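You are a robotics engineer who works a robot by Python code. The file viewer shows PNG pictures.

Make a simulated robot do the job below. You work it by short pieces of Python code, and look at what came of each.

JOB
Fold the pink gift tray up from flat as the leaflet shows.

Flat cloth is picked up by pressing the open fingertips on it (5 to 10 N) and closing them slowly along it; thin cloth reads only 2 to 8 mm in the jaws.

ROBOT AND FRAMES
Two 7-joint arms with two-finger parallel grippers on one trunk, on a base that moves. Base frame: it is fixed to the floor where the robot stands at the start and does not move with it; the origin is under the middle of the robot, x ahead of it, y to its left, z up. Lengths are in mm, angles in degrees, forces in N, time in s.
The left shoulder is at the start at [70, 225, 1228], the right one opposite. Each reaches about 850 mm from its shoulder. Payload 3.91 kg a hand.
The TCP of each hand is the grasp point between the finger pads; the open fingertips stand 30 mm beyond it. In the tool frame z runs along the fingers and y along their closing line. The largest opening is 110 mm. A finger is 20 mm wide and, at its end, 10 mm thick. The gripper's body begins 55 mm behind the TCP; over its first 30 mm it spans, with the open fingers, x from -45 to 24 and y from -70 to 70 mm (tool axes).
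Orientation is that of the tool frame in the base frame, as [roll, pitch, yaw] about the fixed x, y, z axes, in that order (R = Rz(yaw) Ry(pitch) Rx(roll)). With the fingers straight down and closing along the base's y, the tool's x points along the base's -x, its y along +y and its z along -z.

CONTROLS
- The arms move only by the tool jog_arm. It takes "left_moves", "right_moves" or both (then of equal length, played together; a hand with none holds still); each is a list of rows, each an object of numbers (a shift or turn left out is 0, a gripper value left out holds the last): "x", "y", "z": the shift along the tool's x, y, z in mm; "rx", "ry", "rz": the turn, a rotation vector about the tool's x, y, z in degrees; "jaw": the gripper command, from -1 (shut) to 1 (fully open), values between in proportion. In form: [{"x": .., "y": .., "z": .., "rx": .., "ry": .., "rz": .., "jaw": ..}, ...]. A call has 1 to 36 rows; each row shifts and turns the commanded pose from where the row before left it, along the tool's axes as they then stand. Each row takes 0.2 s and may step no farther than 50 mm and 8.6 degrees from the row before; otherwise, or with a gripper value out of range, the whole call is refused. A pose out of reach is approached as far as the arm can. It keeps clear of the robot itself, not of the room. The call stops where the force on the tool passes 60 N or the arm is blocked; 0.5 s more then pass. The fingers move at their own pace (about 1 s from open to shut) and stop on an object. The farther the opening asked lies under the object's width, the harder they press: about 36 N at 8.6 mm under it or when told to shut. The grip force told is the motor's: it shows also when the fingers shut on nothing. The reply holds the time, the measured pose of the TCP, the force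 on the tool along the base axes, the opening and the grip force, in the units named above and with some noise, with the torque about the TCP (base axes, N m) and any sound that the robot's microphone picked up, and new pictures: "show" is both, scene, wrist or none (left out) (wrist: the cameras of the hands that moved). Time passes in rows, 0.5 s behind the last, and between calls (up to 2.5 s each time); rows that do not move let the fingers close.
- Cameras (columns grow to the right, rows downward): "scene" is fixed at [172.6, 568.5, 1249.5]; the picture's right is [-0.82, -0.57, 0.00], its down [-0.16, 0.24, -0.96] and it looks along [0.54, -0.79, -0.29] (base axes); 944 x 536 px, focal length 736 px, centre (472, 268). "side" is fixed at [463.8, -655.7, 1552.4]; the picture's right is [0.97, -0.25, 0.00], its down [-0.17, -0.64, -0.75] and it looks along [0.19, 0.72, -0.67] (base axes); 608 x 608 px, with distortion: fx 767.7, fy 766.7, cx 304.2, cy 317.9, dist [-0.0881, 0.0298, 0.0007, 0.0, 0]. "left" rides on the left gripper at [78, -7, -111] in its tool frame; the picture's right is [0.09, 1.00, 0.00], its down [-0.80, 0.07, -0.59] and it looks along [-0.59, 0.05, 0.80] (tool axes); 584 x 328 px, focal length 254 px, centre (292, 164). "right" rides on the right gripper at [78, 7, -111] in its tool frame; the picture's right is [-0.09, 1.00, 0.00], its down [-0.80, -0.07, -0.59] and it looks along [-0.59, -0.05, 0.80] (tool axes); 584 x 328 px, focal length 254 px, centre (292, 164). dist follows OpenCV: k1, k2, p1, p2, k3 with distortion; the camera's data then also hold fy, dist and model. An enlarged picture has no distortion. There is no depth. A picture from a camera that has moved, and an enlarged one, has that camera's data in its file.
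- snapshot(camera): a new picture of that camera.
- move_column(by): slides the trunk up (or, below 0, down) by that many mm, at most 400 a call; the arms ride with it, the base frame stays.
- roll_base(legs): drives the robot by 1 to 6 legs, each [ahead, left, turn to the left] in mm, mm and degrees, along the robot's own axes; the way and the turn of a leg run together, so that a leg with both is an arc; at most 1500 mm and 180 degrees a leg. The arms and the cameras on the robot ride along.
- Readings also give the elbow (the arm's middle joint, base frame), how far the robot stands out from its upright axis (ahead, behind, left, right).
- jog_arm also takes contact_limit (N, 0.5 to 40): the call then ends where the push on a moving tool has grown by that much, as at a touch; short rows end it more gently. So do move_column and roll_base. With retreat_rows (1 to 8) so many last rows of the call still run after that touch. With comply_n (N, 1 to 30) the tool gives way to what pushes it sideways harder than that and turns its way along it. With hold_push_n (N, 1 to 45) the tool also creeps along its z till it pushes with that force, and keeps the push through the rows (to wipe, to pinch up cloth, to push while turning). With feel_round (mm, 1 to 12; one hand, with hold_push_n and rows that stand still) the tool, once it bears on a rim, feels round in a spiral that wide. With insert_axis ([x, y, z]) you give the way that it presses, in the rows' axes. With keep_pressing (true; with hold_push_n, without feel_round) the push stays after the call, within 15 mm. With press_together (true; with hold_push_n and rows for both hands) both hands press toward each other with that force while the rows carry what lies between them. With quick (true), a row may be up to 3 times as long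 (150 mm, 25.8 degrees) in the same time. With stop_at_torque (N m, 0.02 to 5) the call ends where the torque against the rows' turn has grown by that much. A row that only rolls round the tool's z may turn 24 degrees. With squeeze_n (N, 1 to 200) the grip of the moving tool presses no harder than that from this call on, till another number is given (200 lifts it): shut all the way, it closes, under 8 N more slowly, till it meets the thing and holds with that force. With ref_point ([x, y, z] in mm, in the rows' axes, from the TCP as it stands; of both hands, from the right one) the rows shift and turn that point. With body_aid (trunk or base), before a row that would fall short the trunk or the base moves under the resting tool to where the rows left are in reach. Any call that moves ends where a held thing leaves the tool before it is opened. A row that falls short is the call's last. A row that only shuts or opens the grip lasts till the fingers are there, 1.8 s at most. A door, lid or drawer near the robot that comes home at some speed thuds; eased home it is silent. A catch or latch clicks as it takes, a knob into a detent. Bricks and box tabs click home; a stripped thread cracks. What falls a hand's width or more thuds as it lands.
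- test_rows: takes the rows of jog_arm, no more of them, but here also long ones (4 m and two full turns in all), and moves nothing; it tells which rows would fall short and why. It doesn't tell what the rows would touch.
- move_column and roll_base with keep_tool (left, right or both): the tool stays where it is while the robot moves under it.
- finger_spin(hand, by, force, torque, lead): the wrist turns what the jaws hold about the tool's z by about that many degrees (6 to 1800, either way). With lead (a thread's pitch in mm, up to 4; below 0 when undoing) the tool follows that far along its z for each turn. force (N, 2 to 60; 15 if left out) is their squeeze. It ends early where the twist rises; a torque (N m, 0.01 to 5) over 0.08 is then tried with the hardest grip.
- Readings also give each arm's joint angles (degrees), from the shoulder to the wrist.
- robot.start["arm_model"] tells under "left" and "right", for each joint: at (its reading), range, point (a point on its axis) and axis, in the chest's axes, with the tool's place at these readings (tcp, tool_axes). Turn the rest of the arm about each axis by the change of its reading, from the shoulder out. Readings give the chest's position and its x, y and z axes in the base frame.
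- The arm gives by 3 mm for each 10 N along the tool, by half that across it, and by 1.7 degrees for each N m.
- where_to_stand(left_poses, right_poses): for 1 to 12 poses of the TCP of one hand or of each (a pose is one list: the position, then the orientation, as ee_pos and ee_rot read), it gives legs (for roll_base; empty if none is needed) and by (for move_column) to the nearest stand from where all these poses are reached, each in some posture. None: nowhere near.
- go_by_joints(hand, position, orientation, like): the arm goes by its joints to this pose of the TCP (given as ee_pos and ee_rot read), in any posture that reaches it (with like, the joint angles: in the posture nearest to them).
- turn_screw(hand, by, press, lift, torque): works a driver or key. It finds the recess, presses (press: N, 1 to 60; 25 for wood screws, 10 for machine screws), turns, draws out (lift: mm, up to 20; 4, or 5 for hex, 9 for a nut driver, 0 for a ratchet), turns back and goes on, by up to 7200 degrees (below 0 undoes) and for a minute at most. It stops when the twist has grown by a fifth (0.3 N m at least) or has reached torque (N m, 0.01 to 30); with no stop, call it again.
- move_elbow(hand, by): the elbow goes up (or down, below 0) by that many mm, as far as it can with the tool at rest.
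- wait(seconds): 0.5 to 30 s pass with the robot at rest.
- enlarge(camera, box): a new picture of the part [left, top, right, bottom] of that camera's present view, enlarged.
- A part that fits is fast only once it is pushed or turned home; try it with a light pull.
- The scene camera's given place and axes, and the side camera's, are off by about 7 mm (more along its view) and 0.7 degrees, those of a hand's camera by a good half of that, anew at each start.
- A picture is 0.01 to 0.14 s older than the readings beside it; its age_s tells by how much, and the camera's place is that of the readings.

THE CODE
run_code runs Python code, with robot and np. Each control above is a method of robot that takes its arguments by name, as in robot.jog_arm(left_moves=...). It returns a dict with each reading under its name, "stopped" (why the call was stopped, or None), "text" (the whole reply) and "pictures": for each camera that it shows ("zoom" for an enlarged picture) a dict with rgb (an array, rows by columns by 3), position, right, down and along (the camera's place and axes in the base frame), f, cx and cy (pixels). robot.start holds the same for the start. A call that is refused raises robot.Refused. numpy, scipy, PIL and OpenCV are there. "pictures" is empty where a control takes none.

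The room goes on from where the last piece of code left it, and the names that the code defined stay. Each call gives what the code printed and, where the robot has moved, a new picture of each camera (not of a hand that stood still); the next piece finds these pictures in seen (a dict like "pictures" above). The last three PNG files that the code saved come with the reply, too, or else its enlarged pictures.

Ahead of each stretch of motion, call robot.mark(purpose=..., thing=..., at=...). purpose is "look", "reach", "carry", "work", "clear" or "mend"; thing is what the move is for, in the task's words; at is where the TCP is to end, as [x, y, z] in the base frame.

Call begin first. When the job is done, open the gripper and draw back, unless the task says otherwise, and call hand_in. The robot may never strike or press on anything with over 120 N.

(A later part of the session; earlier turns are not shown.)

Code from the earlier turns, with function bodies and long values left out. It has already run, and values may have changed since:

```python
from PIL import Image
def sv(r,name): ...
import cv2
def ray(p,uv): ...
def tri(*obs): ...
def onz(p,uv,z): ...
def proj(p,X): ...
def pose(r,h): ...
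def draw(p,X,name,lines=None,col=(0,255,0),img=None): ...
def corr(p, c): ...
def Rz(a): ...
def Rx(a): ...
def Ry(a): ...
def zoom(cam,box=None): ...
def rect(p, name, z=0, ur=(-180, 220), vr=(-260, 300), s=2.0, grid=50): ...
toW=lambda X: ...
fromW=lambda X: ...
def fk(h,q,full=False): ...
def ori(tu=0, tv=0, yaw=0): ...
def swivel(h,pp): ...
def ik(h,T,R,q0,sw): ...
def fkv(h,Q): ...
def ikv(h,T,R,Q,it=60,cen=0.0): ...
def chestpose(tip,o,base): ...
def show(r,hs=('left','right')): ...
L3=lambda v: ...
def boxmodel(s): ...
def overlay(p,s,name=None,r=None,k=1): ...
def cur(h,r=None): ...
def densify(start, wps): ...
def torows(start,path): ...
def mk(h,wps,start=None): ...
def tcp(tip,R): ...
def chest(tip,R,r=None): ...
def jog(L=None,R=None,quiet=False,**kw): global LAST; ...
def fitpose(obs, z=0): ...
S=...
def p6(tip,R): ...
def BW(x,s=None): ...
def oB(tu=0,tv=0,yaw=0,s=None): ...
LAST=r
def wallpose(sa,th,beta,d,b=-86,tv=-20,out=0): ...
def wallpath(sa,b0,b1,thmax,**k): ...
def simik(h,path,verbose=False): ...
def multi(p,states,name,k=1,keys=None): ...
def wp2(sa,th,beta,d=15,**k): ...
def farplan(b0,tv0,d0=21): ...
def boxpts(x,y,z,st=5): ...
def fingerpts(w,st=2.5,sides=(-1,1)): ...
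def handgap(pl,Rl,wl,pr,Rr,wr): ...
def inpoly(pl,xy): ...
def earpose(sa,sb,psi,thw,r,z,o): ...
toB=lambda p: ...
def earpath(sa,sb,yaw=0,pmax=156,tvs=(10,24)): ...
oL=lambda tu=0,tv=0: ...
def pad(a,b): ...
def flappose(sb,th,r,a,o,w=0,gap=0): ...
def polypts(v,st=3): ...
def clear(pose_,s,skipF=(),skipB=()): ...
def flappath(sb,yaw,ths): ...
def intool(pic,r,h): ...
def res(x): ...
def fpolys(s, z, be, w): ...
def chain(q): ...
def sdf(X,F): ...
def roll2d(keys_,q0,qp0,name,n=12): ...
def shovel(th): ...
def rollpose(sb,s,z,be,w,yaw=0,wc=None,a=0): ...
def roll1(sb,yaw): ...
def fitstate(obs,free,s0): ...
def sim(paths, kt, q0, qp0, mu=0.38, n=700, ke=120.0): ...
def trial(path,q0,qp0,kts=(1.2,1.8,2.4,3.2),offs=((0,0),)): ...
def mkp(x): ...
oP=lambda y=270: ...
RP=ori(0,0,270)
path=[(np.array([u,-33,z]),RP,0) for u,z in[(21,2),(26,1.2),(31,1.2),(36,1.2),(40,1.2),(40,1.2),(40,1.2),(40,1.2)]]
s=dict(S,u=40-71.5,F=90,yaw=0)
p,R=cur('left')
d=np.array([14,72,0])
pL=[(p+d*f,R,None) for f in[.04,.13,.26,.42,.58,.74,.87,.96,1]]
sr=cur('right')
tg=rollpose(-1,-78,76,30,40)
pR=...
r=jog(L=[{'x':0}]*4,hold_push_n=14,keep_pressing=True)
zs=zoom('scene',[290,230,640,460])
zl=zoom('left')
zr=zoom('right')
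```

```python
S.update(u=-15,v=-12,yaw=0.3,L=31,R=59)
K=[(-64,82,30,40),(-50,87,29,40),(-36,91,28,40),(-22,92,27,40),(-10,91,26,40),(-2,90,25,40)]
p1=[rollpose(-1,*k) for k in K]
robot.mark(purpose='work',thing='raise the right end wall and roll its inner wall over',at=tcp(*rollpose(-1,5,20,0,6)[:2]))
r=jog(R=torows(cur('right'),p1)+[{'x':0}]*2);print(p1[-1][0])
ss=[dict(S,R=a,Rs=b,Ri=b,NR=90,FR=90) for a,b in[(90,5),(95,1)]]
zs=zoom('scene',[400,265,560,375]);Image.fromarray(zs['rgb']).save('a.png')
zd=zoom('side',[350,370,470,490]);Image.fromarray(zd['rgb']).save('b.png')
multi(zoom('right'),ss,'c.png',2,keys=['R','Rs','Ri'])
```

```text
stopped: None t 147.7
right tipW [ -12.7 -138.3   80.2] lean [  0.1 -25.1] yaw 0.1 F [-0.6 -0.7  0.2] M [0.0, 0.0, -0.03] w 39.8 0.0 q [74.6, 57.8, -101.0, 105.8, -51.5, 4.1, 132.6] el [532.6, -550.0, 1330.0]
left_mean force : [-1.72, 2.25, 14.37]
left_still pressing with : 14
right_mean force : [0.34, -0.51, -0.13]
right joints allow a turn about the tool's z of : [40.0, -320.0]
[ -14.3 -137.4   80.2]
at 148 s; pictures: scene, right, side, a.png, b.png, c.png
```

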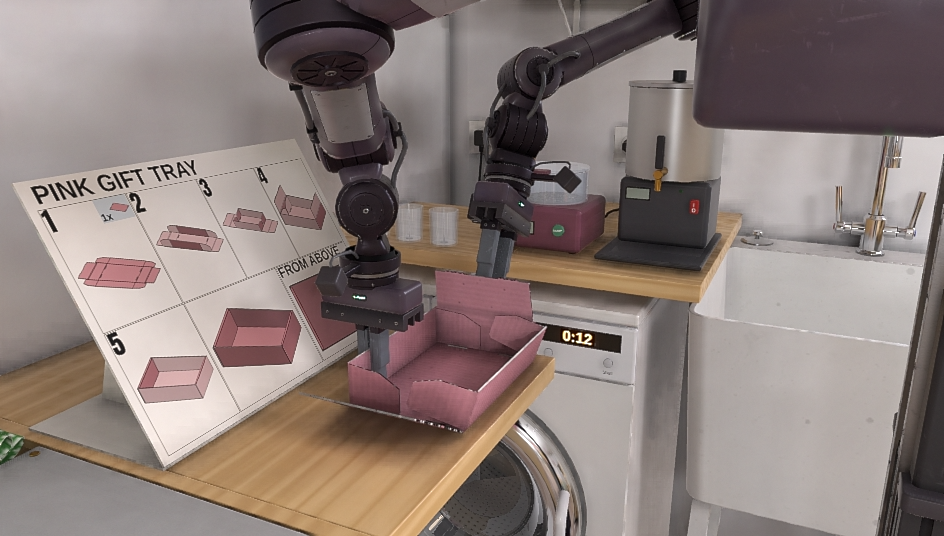

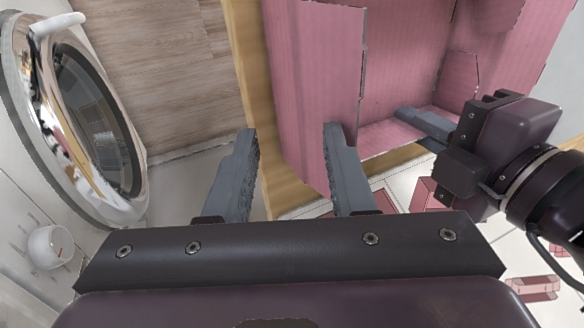

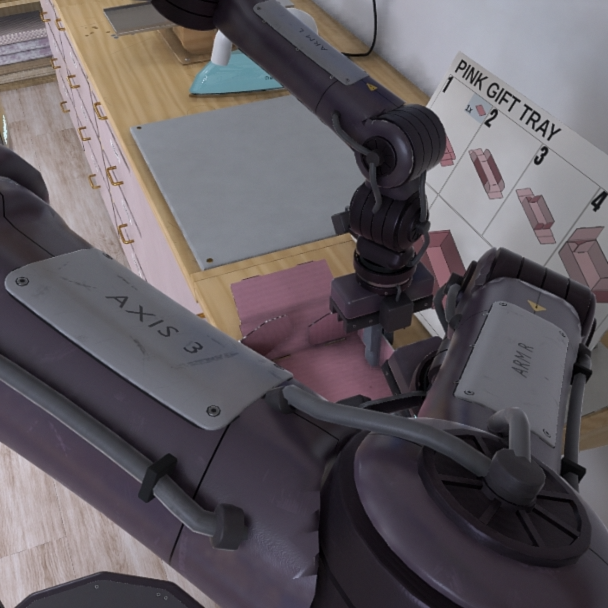

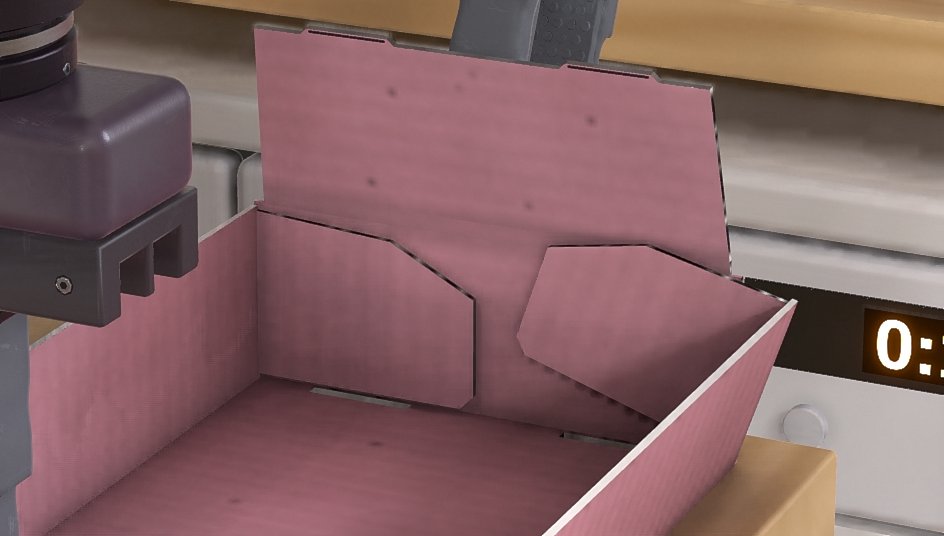

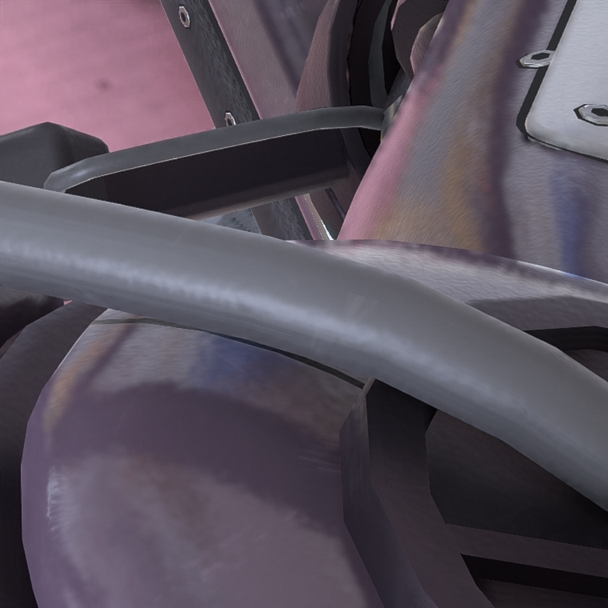

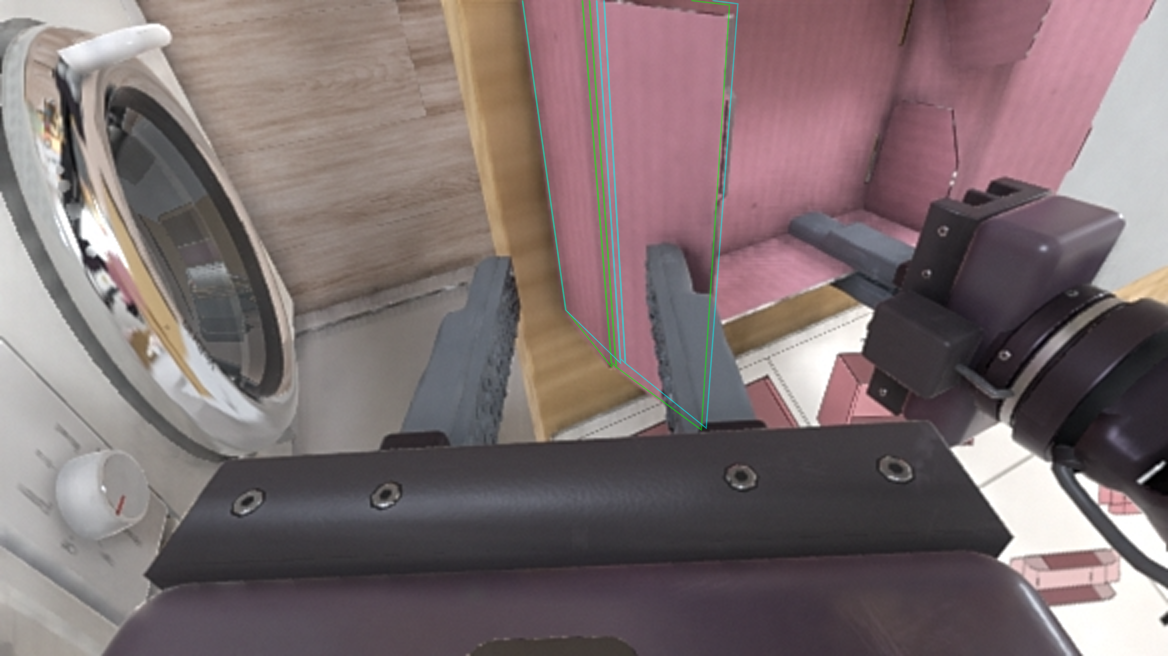

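```python
K=[(5,89,25,40),(12,86,24,40),(18,82,24,40),(23,77,23,40)]
p1=[rollpose(-1,*k) for k in K]
r=jog(R=torows(cur('right'),p1)+[{'x':0}]*2,contact_limit=8);print(p1[-1][0])
ss=[dict(S,R=a,Rs=b,Ri=b,NR=90,FR=90) for a,b in[(91,25),(105,11)]]
zs=zoom('scene',[400,265,560,375]);Image.fromarray(zs['rgb']).save('a.png')
multi(zoom('right'),ss,'c.png',2,keys=['R','Rs','Ri'])
```

```text
stopped: None t 149.5
right tipW [ -14.6 -112.5   68.5] lean [  0.1 -23.2] yaw 0.5 F [-1.5 -0.7  1.3] M [-0.01, 0.0, 0.03] w 40.0 0.1 q [74.4, 52.7, -102.7, 105.3, -50.6, 0.1, 135.9] el [550.8, -537.5, 1323.5]
left_mean force : [-1.68, 1.67, 13.86]
left_still pressing with : 14
right_mean force : [-1.41, -1.12, 0.55]
right joints allow a turn about the tool's z of : [40.0, -320.0]
[ -14.5 -112.7   67.9]
at 150 s; pictures: scene, right, side, a.png, c.png
```

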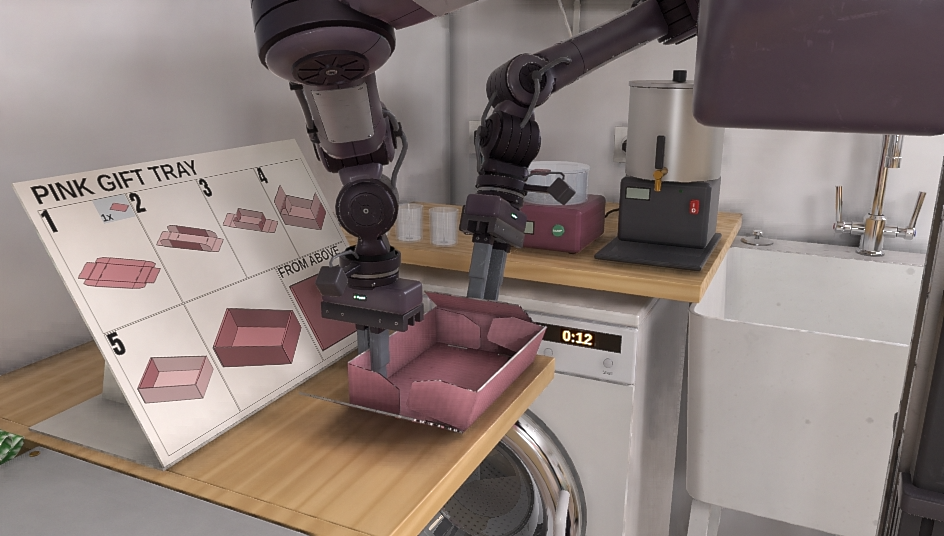

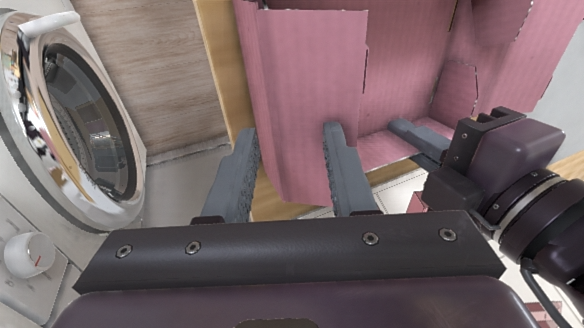

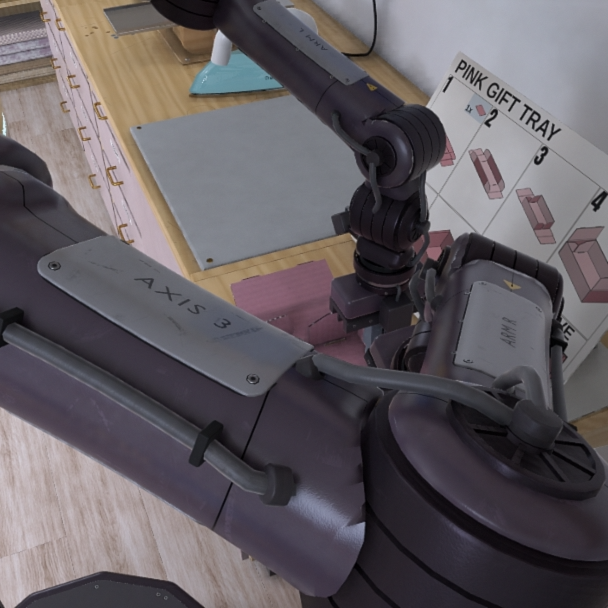

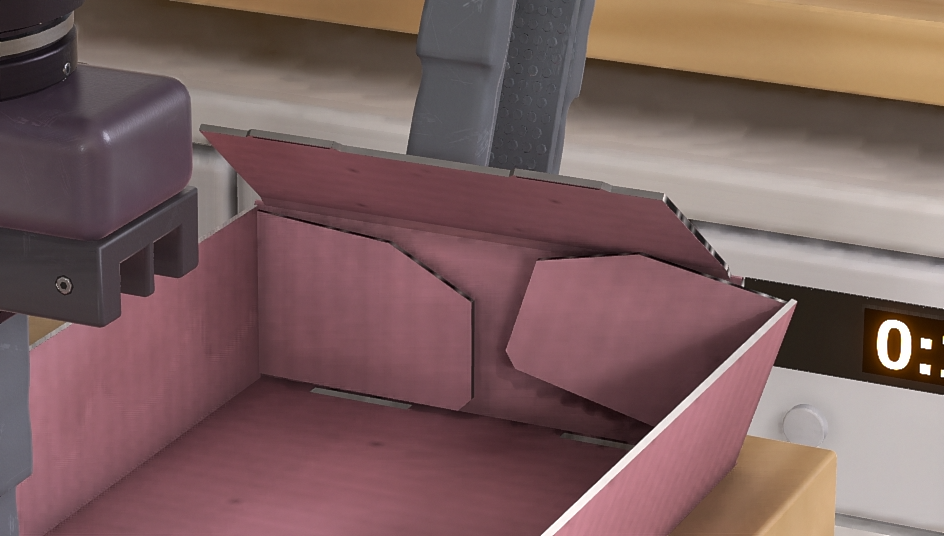

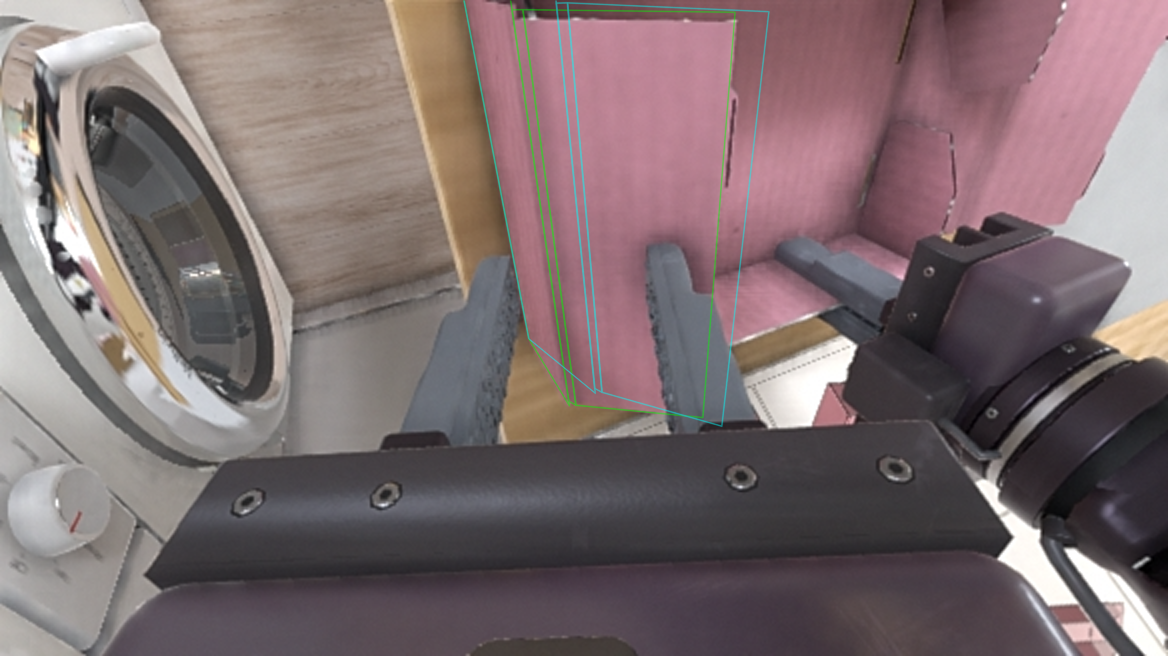

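```python
K=[(27,71,23,40),(31,64,22,40),(33,57,21,40),(34,50,20,40)]
p1=[rollpose(-1,*k,a=1) for k in K]
r=jog(R=torows(cur('right'),p1)+[{'x':0}]*2,contact_limit=8);print(p1[-1][0])
ss=[dict(S,R=a,Rs=b,Ri=b,NR=90,FR=90) for a,b in[(90,49)]]
zs=zoom('scene',[400,275,560,385]);Image.fromarray(zs['rgb']).save('a.png')
multi(zoom('right'),ss,'c.png',2,keys=['R','Rs','Ri'])
```

```text
stopped: None t 151.2
right tipW [ -12.9 -101.3   44.9] lean [  0.2 -19.9] yaw 0.2 F [-1.1 -2.3  6.4] M [0.13, 0.05, 0.02] w 40.0 0.0 q [72.6, 47.5, -103.4, 101.9, -51.0, -3.7, 137.5] el [563.8, -511.7, 1309.8]
left_mean force : [-0.87, 1.4, 13.4]
left_still pressing with : 14
right_mean force : [-0.62, -2.31, 5.5]
right joints allow a turn about the tool's z of : [40.0, -320.0]
[ -13.5 -102.1   41.9]
at 152 s; pictures: scene, right, side, a.png, c.png
```

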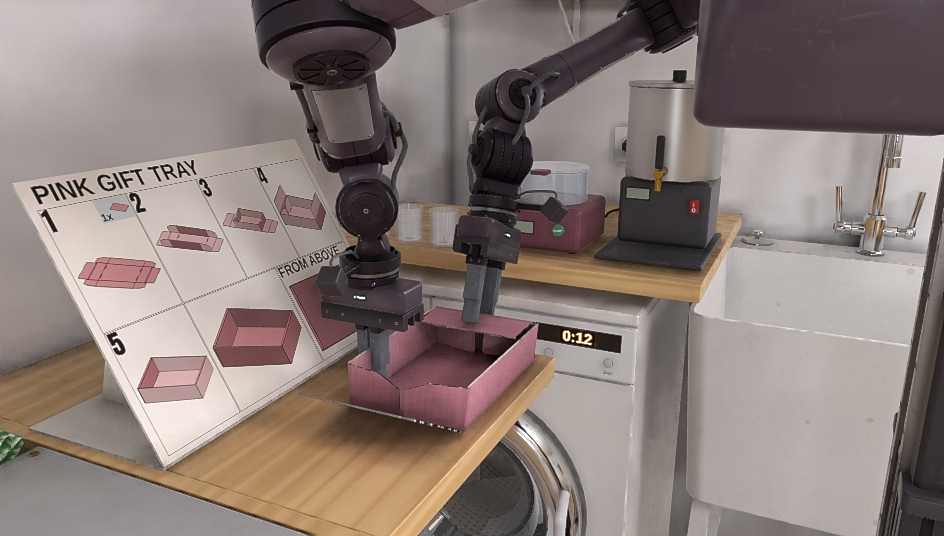

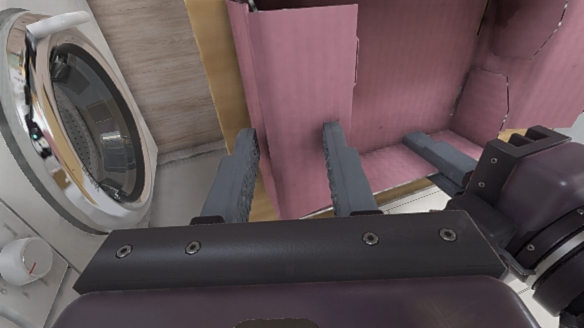

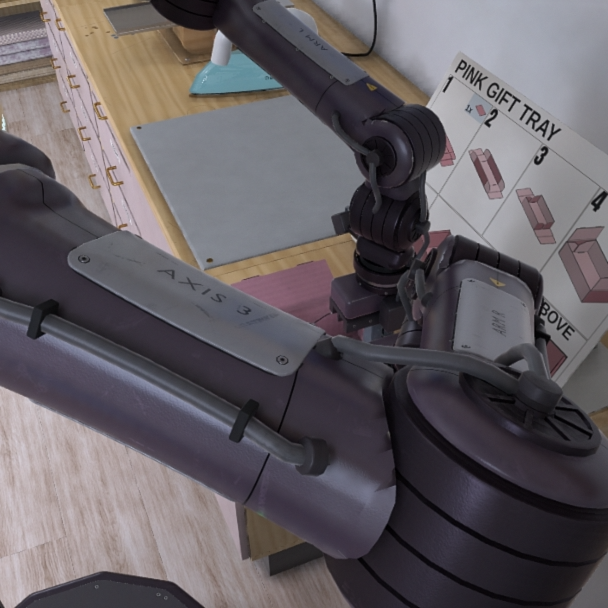

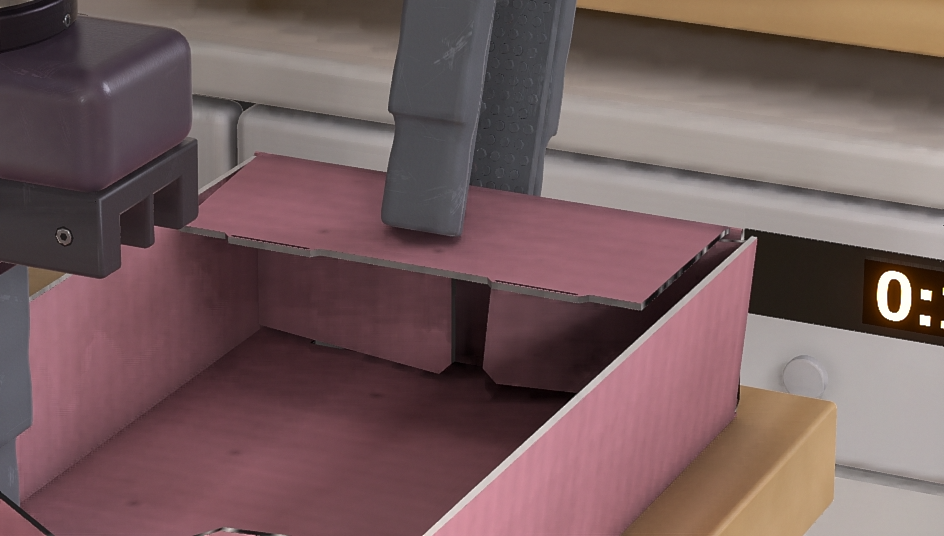

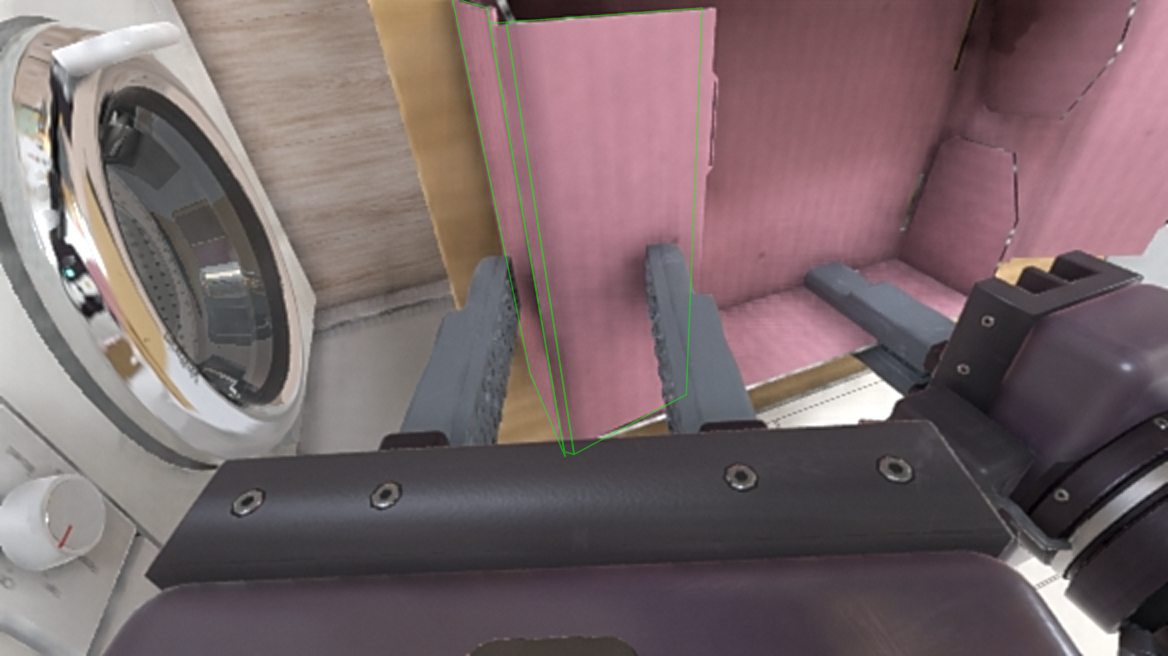

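```python
s=fitstate([(zs,(484,369),'NR',2),(zs,(496,384),'NR',1),(zs,(753,238),'N',2),(zs,(453,361),'FR',2),(zs,(441,373),'FR',1),(zs,(256,156),'F',2),(zs,(260,327),'F',3),(zs,(643,307),'Ri',2),(zs,(737,408),'N',3),(zs,(742,231),'R',2)],['N','NR','FR','F','u','v','R','Rs','Ri'],dict(S,N=85,NR=115,FR=95,R=91,Rs=46,Ri=46))
overlay(zs,s,'a.png',LAST)
zd=zoom('side');overlay(zd,s,'b.png',LAST);
```

```text
{'N': np.float64(85.3), 'NR': np.float64(110.5), 'FR': np.float64(99.5), 'F': np.float64(90.2), 'u': np.float64(-14.4), 'v': np.float64(-11.9), 'R': np.float64(92.1), 'Rs': np.float64(46.2), 'Ri': np.float64(48.4)} res [ 3.   0.4  2.8  0.4  1.2 -4.8 -0.4  1.   0.9 -0.3 -0.5 -2.5 -2.6  0.5 -0.6  0.  -3.   5.6 -0.9 -1.5 -0.2]
at 152 s; pictures: a.png, b.png
```

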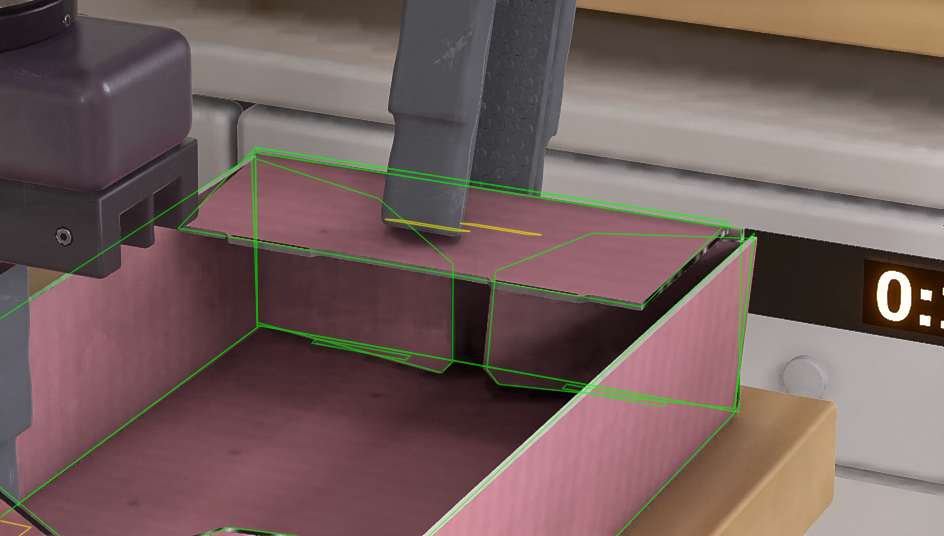

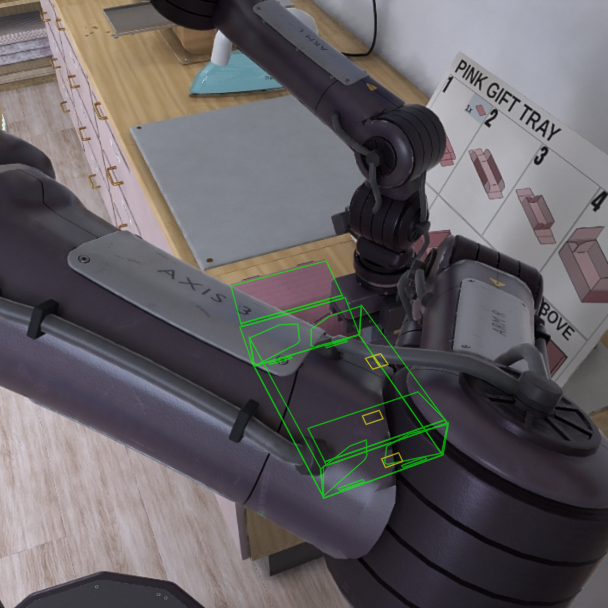

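```python
p,R=cur('right');st=(p+[0,0.3,-1.6],R)
K=[(31,49,19,37),(30.5,45,18,37),(30.5,41,17,37),(30.5,37,15,37)]
p1=[rollpose(-1,*k,a=1) for k in K]
r=jog(R=torows(st,p1)+[{'x':0}]*2,contact_limit=9);print(p1[-1][0])
zs=zoom('scene',[400,275,560,385]);Image.fromarray(zs['rgb']).save('a.png')
multi(zoom('right'),[dict(S,R=86,Rs=63,Ri=63)],'c.png',2,keys=['R','Rs','Ri'])
```

```text
stopped: None t 152.9
right tipW [ -13.4 -103.8   31.1] lean [ -0.1 -15.1] yaw 0.3 F [0.9 1.3 1.8] M [0.07, -0.04, -0.01] w 37.4 0.5 q [72.4, 44.2, -104.4, 100.6, -53.4, -7.9, 139.5] el [573.5, -499.7, 1308.6]
left_mean force : [-0.41, 0.22, 13.55]
left_still pressing with : 14
right_mean force : [0.17, 0.97, 2.46]
right joints allow a turn about the tool's z of : [40.0, -330.0]
[ -13.5 -104.7   30.9]
at 153 s; pictures: scene, right, side, a.png, c.png
```

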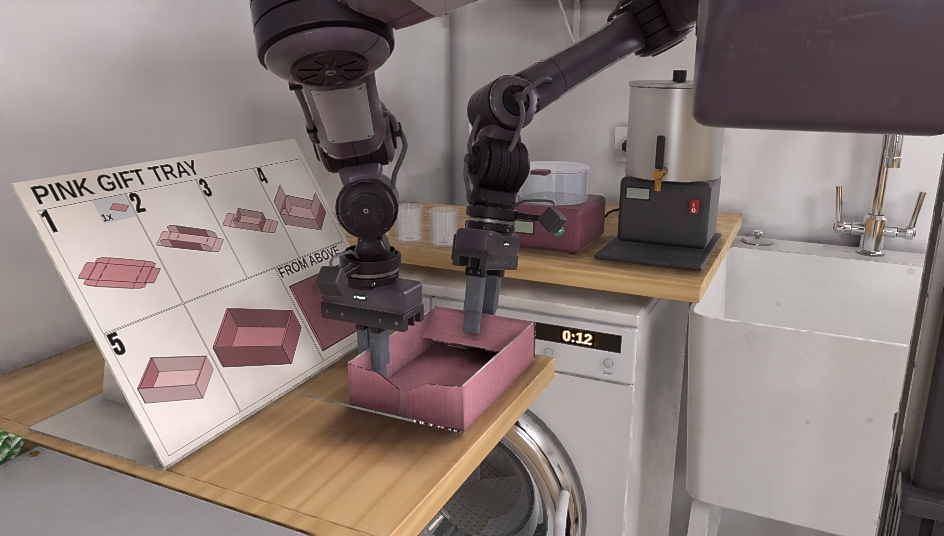

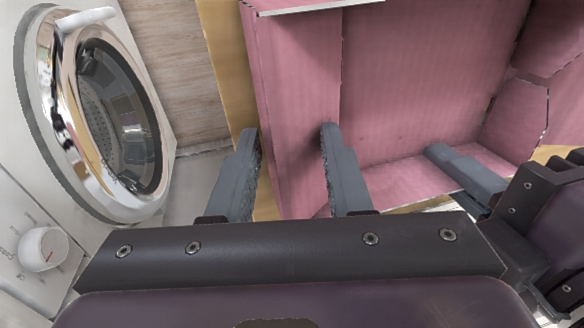

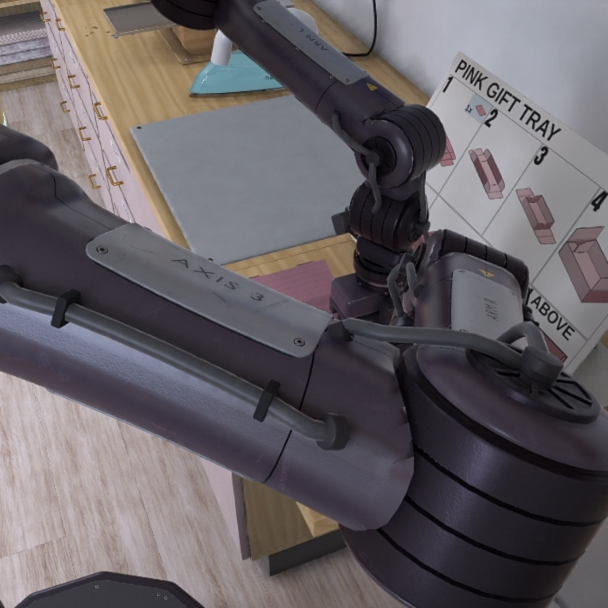

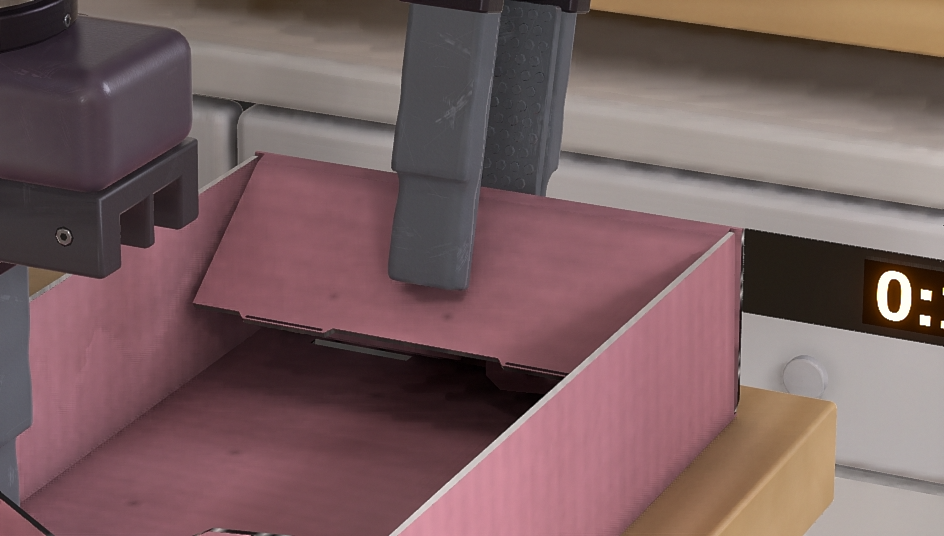

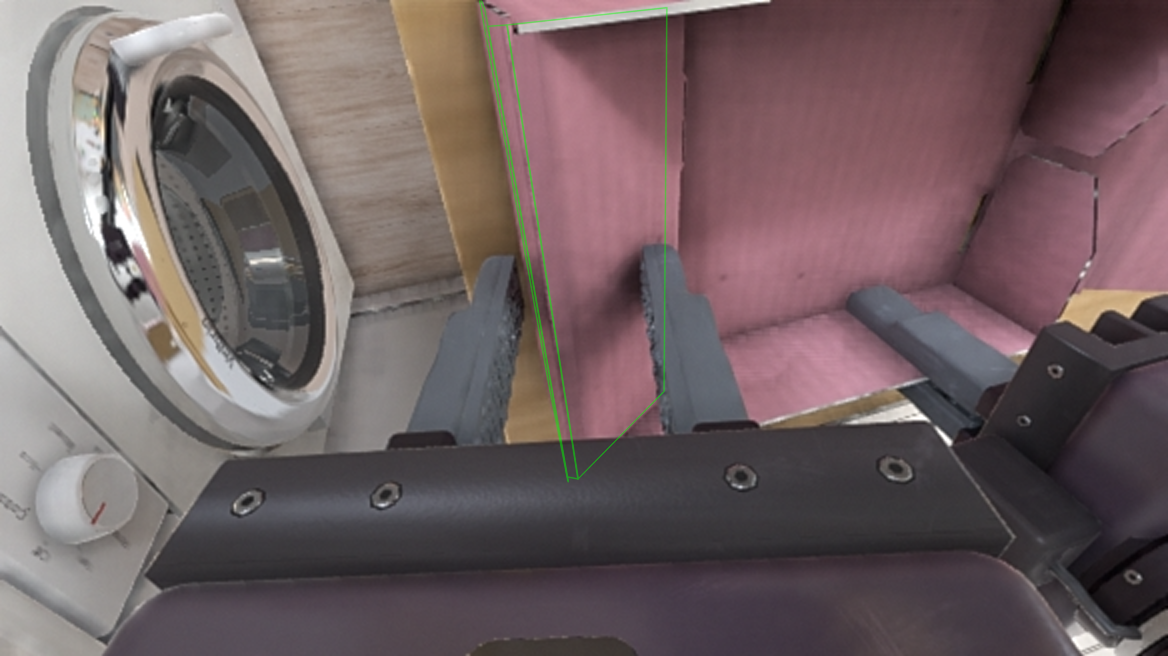

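```python
K=[(30,32,12,33),(27,27,8,29),(22,23,5,23),(17,21,2,18),(12.5,20,0,13),(12.5,20,0,13)]
p1=[rollpose(-1,k[0]-1.5,*k[1:],a=1) for k in K]
print(min(handgap(*cur('left'),2,*a) for a in p1),simik('right',p1))
r=jog(R=torows(cur('right'),p1)+[{'x':0}]*2,contact_limit=12);print(p1[-1][0]);print([l for l in r['text'].split('\n') if 'sound' in l or 'click' in l])
zs=zoom('scene',[400,275,560,385]);Image.fromarray(zs['rgb']).save('a.png')
multi(zoom('right'),[dict(S,R=89,Rs=85,Ri=85)],'c.png',2,keys=['R','Rs','Ri'])
```

```text
35.67366780533697 max err 0.0 min margin 19
stopped: None t 154.8
right tipW [ -13.5 -110.5   20. ] lean [ 0.  -0.5] yaw 0.4 F [-0.9  5.1  5.6] M [0.36, 0.01, -0.04] w 16.6 11.9 q [75.4, 32.7, -108.0, 96.3, -64.9, -14.8, 149.9] el [604.2, -446.9, 1305.6]
left_mean force : [0.24, -2.23, 15.04]
left_still pressing with : 14
right_mean force : [-1.51, 5.06, 5.78]
right joints allow a turn about the tool's z of : [30.0, -340.0]
[ -13.5 -112.8   18.7]
[]
at 155 s; pictures: scene, right, side, a.png, c.png
```

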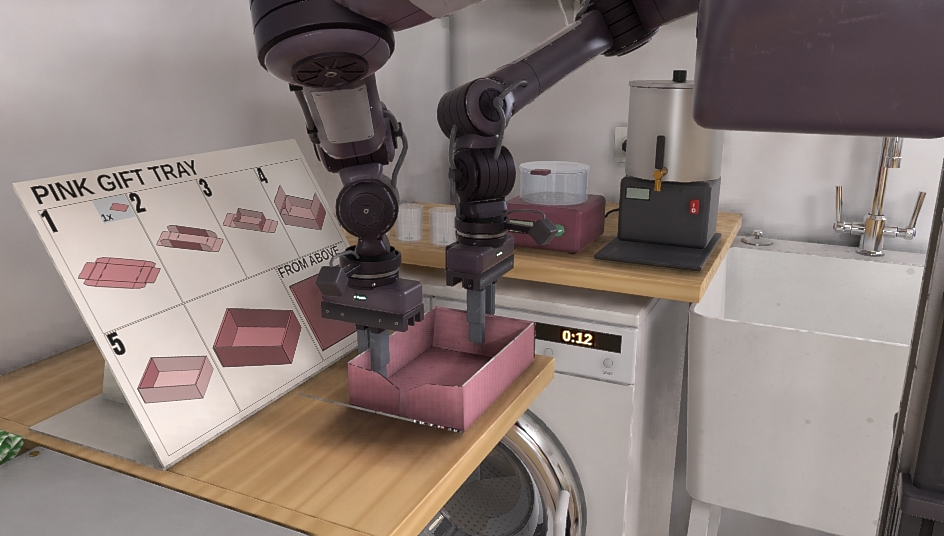

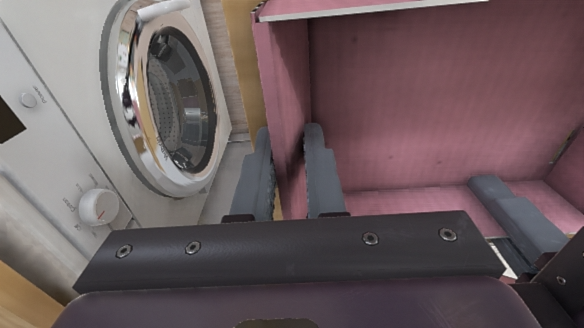

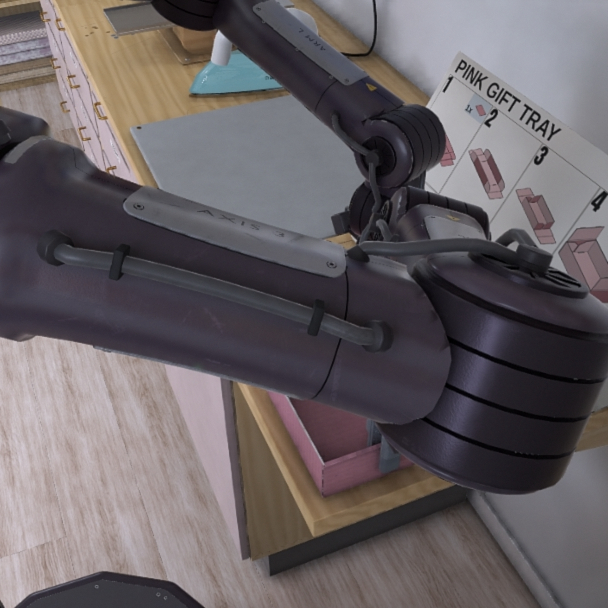

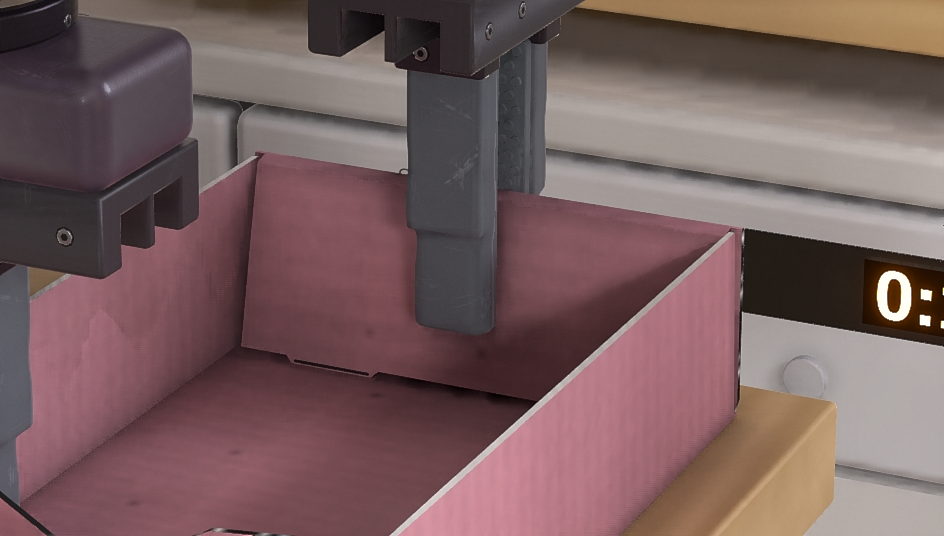

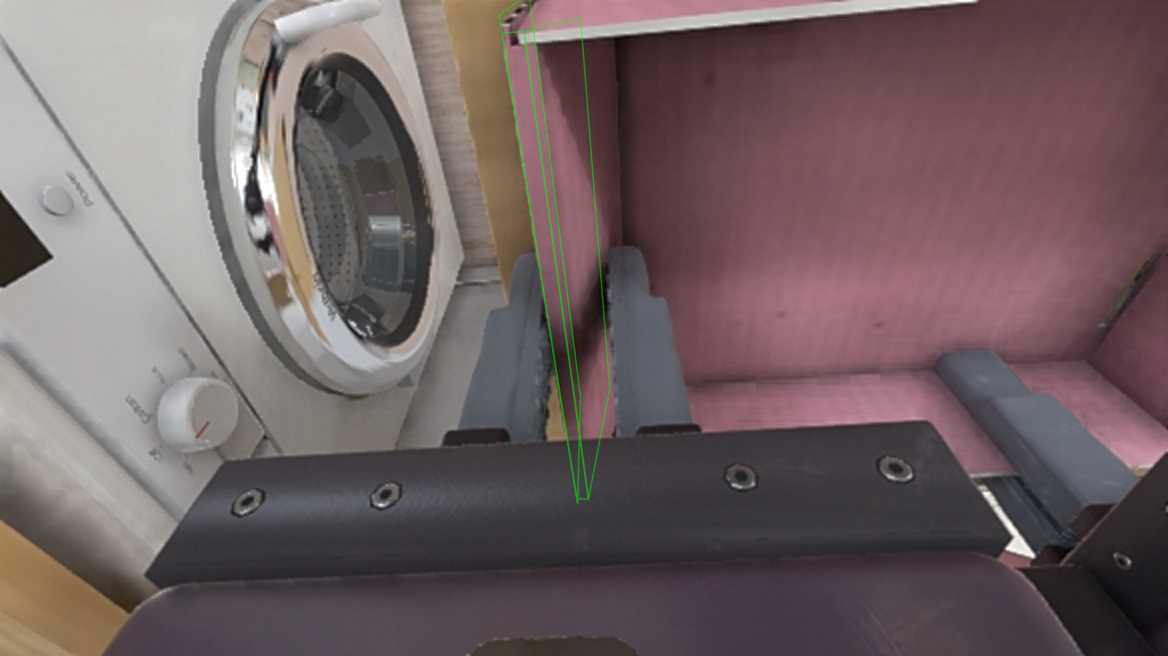

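```python
zs=zoom('scene',[425,295,535,360]);im=np.clip(zs['rgb'].astype(float)*1.7,0,255).astype('uint8');Image.fromarray(im).save('a.png')
zr=zoom('right',[220,0,400,110]);im=np.clip(zr['rgb'].astype(float)*1.5,0,255).astype('uint8');Image.fromarray(cv2.resize(im,None,fx=2,fy=2,interpolation=cv2.INTER_CUBIC)).save('b.png')
zd=zoom('side',[290,400,410,520]);im=np.clip(zd['rgb'].astype(float)*1.5,0,255).astype('uint8');Image.fromarray(im).save('c.png')
r=robot.wait(seconds=0.5);show(r);LAST=r
```

```text
stopped: None t 155.3
left tipW [54.7 39.1  1.5] lean [ 0.1 -0.1] yaw -90.0 F [-0.1 -1.5 12.4] M [0.19, 0.03, 0.04] w 1.3 33.7 q [72.8, 9.4, -105.9, 67.9, -66.6, -9.0, 60.9] el [563.1, 180.8, 1284.5]
right tipW [ -13.4 -110.6   20. ] lean [ 0.  -0.5] yaw 0.4 F [-1.3  4.8  5.6] M [0.37, 0.02, -0.02] w 16.5 12.0 q [75.4, 32.8, -108.0, 96.4, -64.9, -14.8, 150.0] el [604.1, -447.6, 1306.3]
left_mean force : [0.15, -1.5, 14.68]
left_still pressing with : 14
right_mean force : [-1.52, 4.84, 6.06]
at 155 s; pictures: scene, side, a.png, b.png, c.png
```

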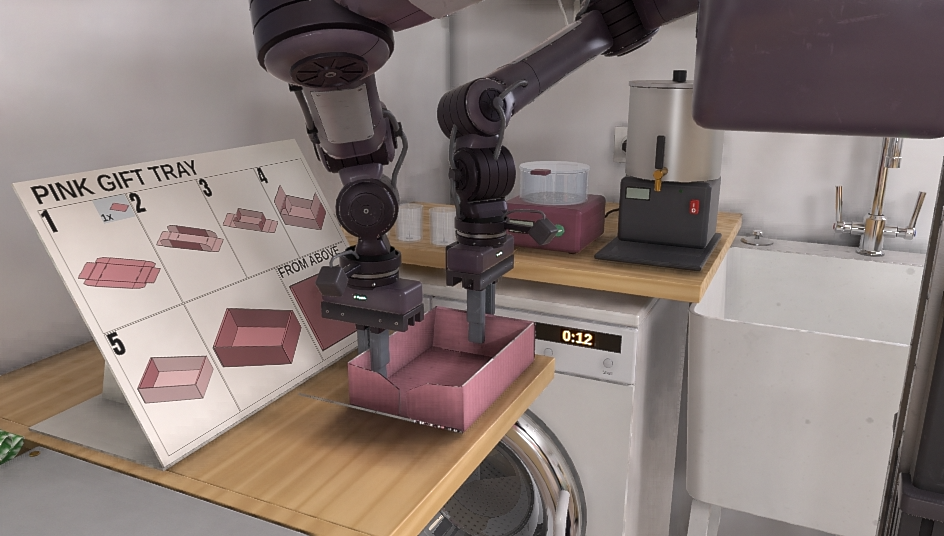

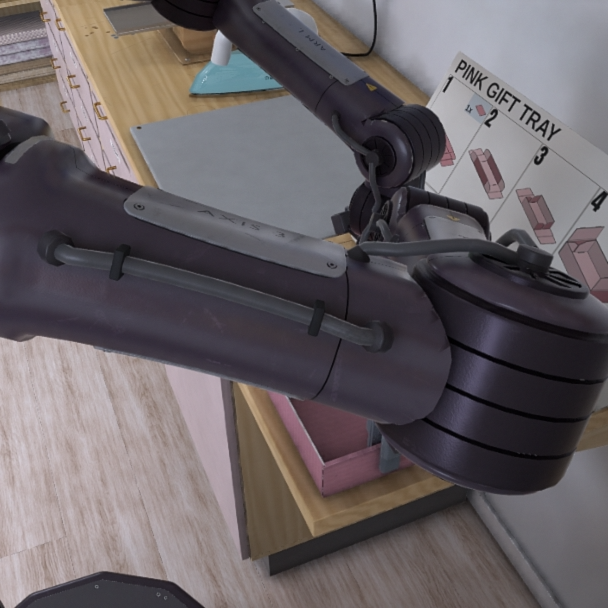

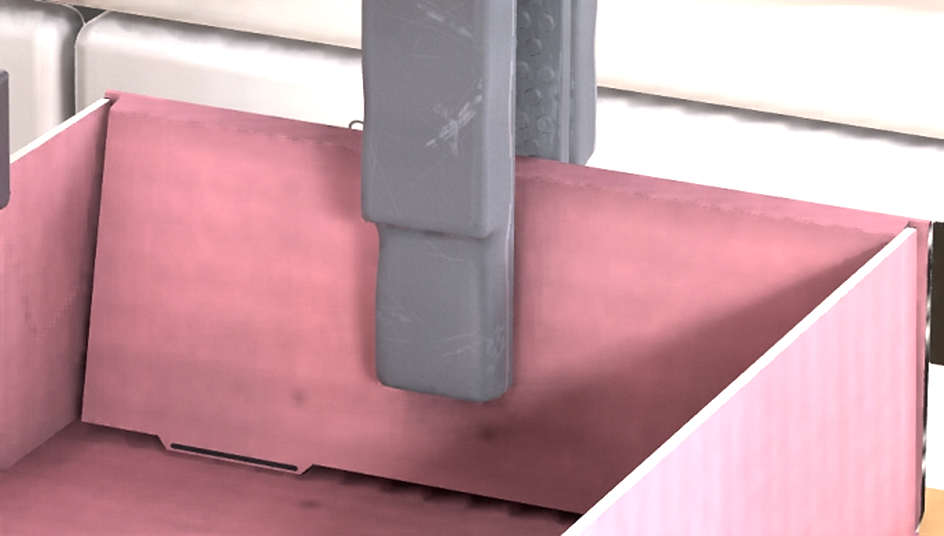

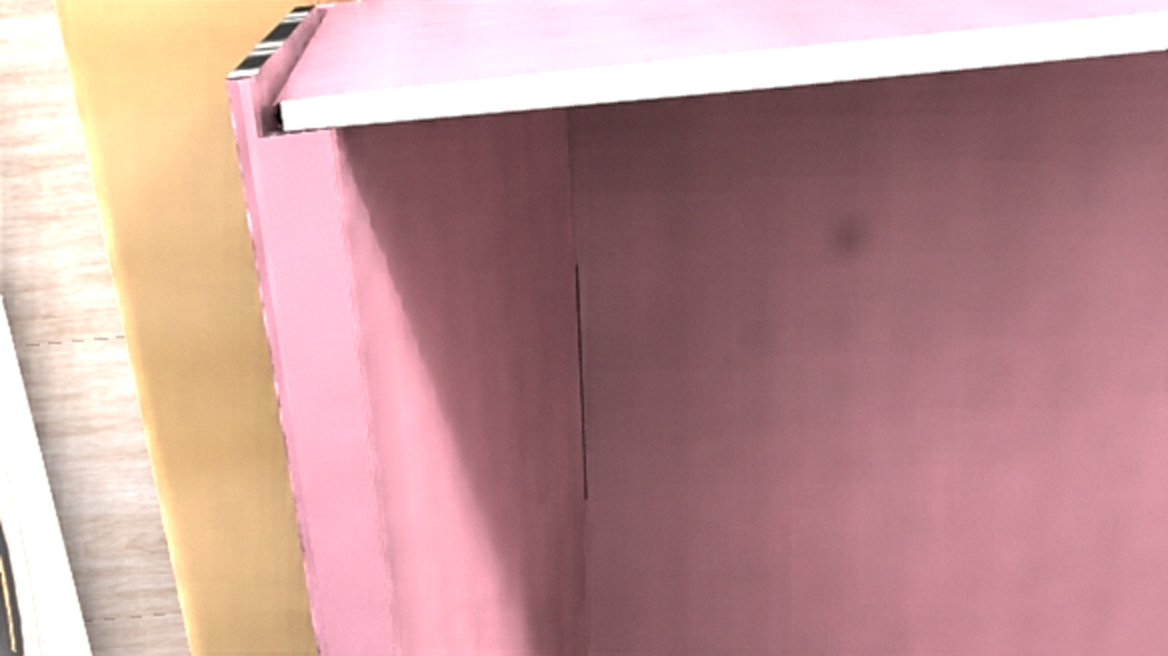

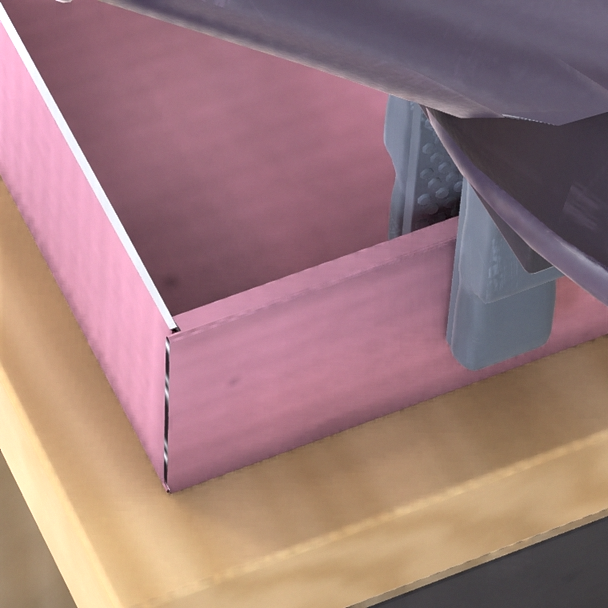

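```python
def snd(r): print('TEXT:',[l for l in r['text'].split('\n') if not any(l.startswith(k) for k in('left','right','time','trunk','robot x','stands','chest'))])
robot.mark(purpose='work',thing='press the right inner wall out against the ears',at=tcp(*rollpose(-1,5,24,0,6)[:2]))
r=jog(R=[{'z':-1.5},{'z':-1.5},{'z':-1.2,'jaw':-1},{'y':-1.0},{'y':-1.0},{'x':0},{'x':0},{'x':0},{'x':0}],squeeze_n=22);snd(r)
zs=zoom('scene',[425,295,535,360]);im=np.clip(zs['rgb'].astype(float)*1.7,0,255).astype('uint8');Image.fromarray(im).save('a.png')
zr=zoom('right',[220,0,400,110]);im=np.clip(zr['rgb'].astype(float)*1.5,0,255).astype('uint8');Image.fromarray(cv2.resize(im,None,fx=2,fy=2,interpolation=cv2.INTER_CUBIC)).save('b.png')
```

```text
stopped: None t 157.4
right tipW [ -14.1 -115.2   22.9] lean [0.2 0.2] yaw 0.2 F [2.5 1.4 2.1] M [0.05, 0.09, -0.02] w 5.8 20.4 q [75.7, 33.1, -107.9, 96.7, -65.8, -14.9, 150.3] el [600.1, -450.1, 1307.6]
left_mean force : [-0.34, -0.61, 13.69]
left_still pressing with : 14
right_mean force : [0.54, 2.37, 0.92]
right joints allow a turn about the tool's z of : [30.0, -340.0]
TEXT: []
at 157 s; pictures: scene, right, side, a.png, b.png
```

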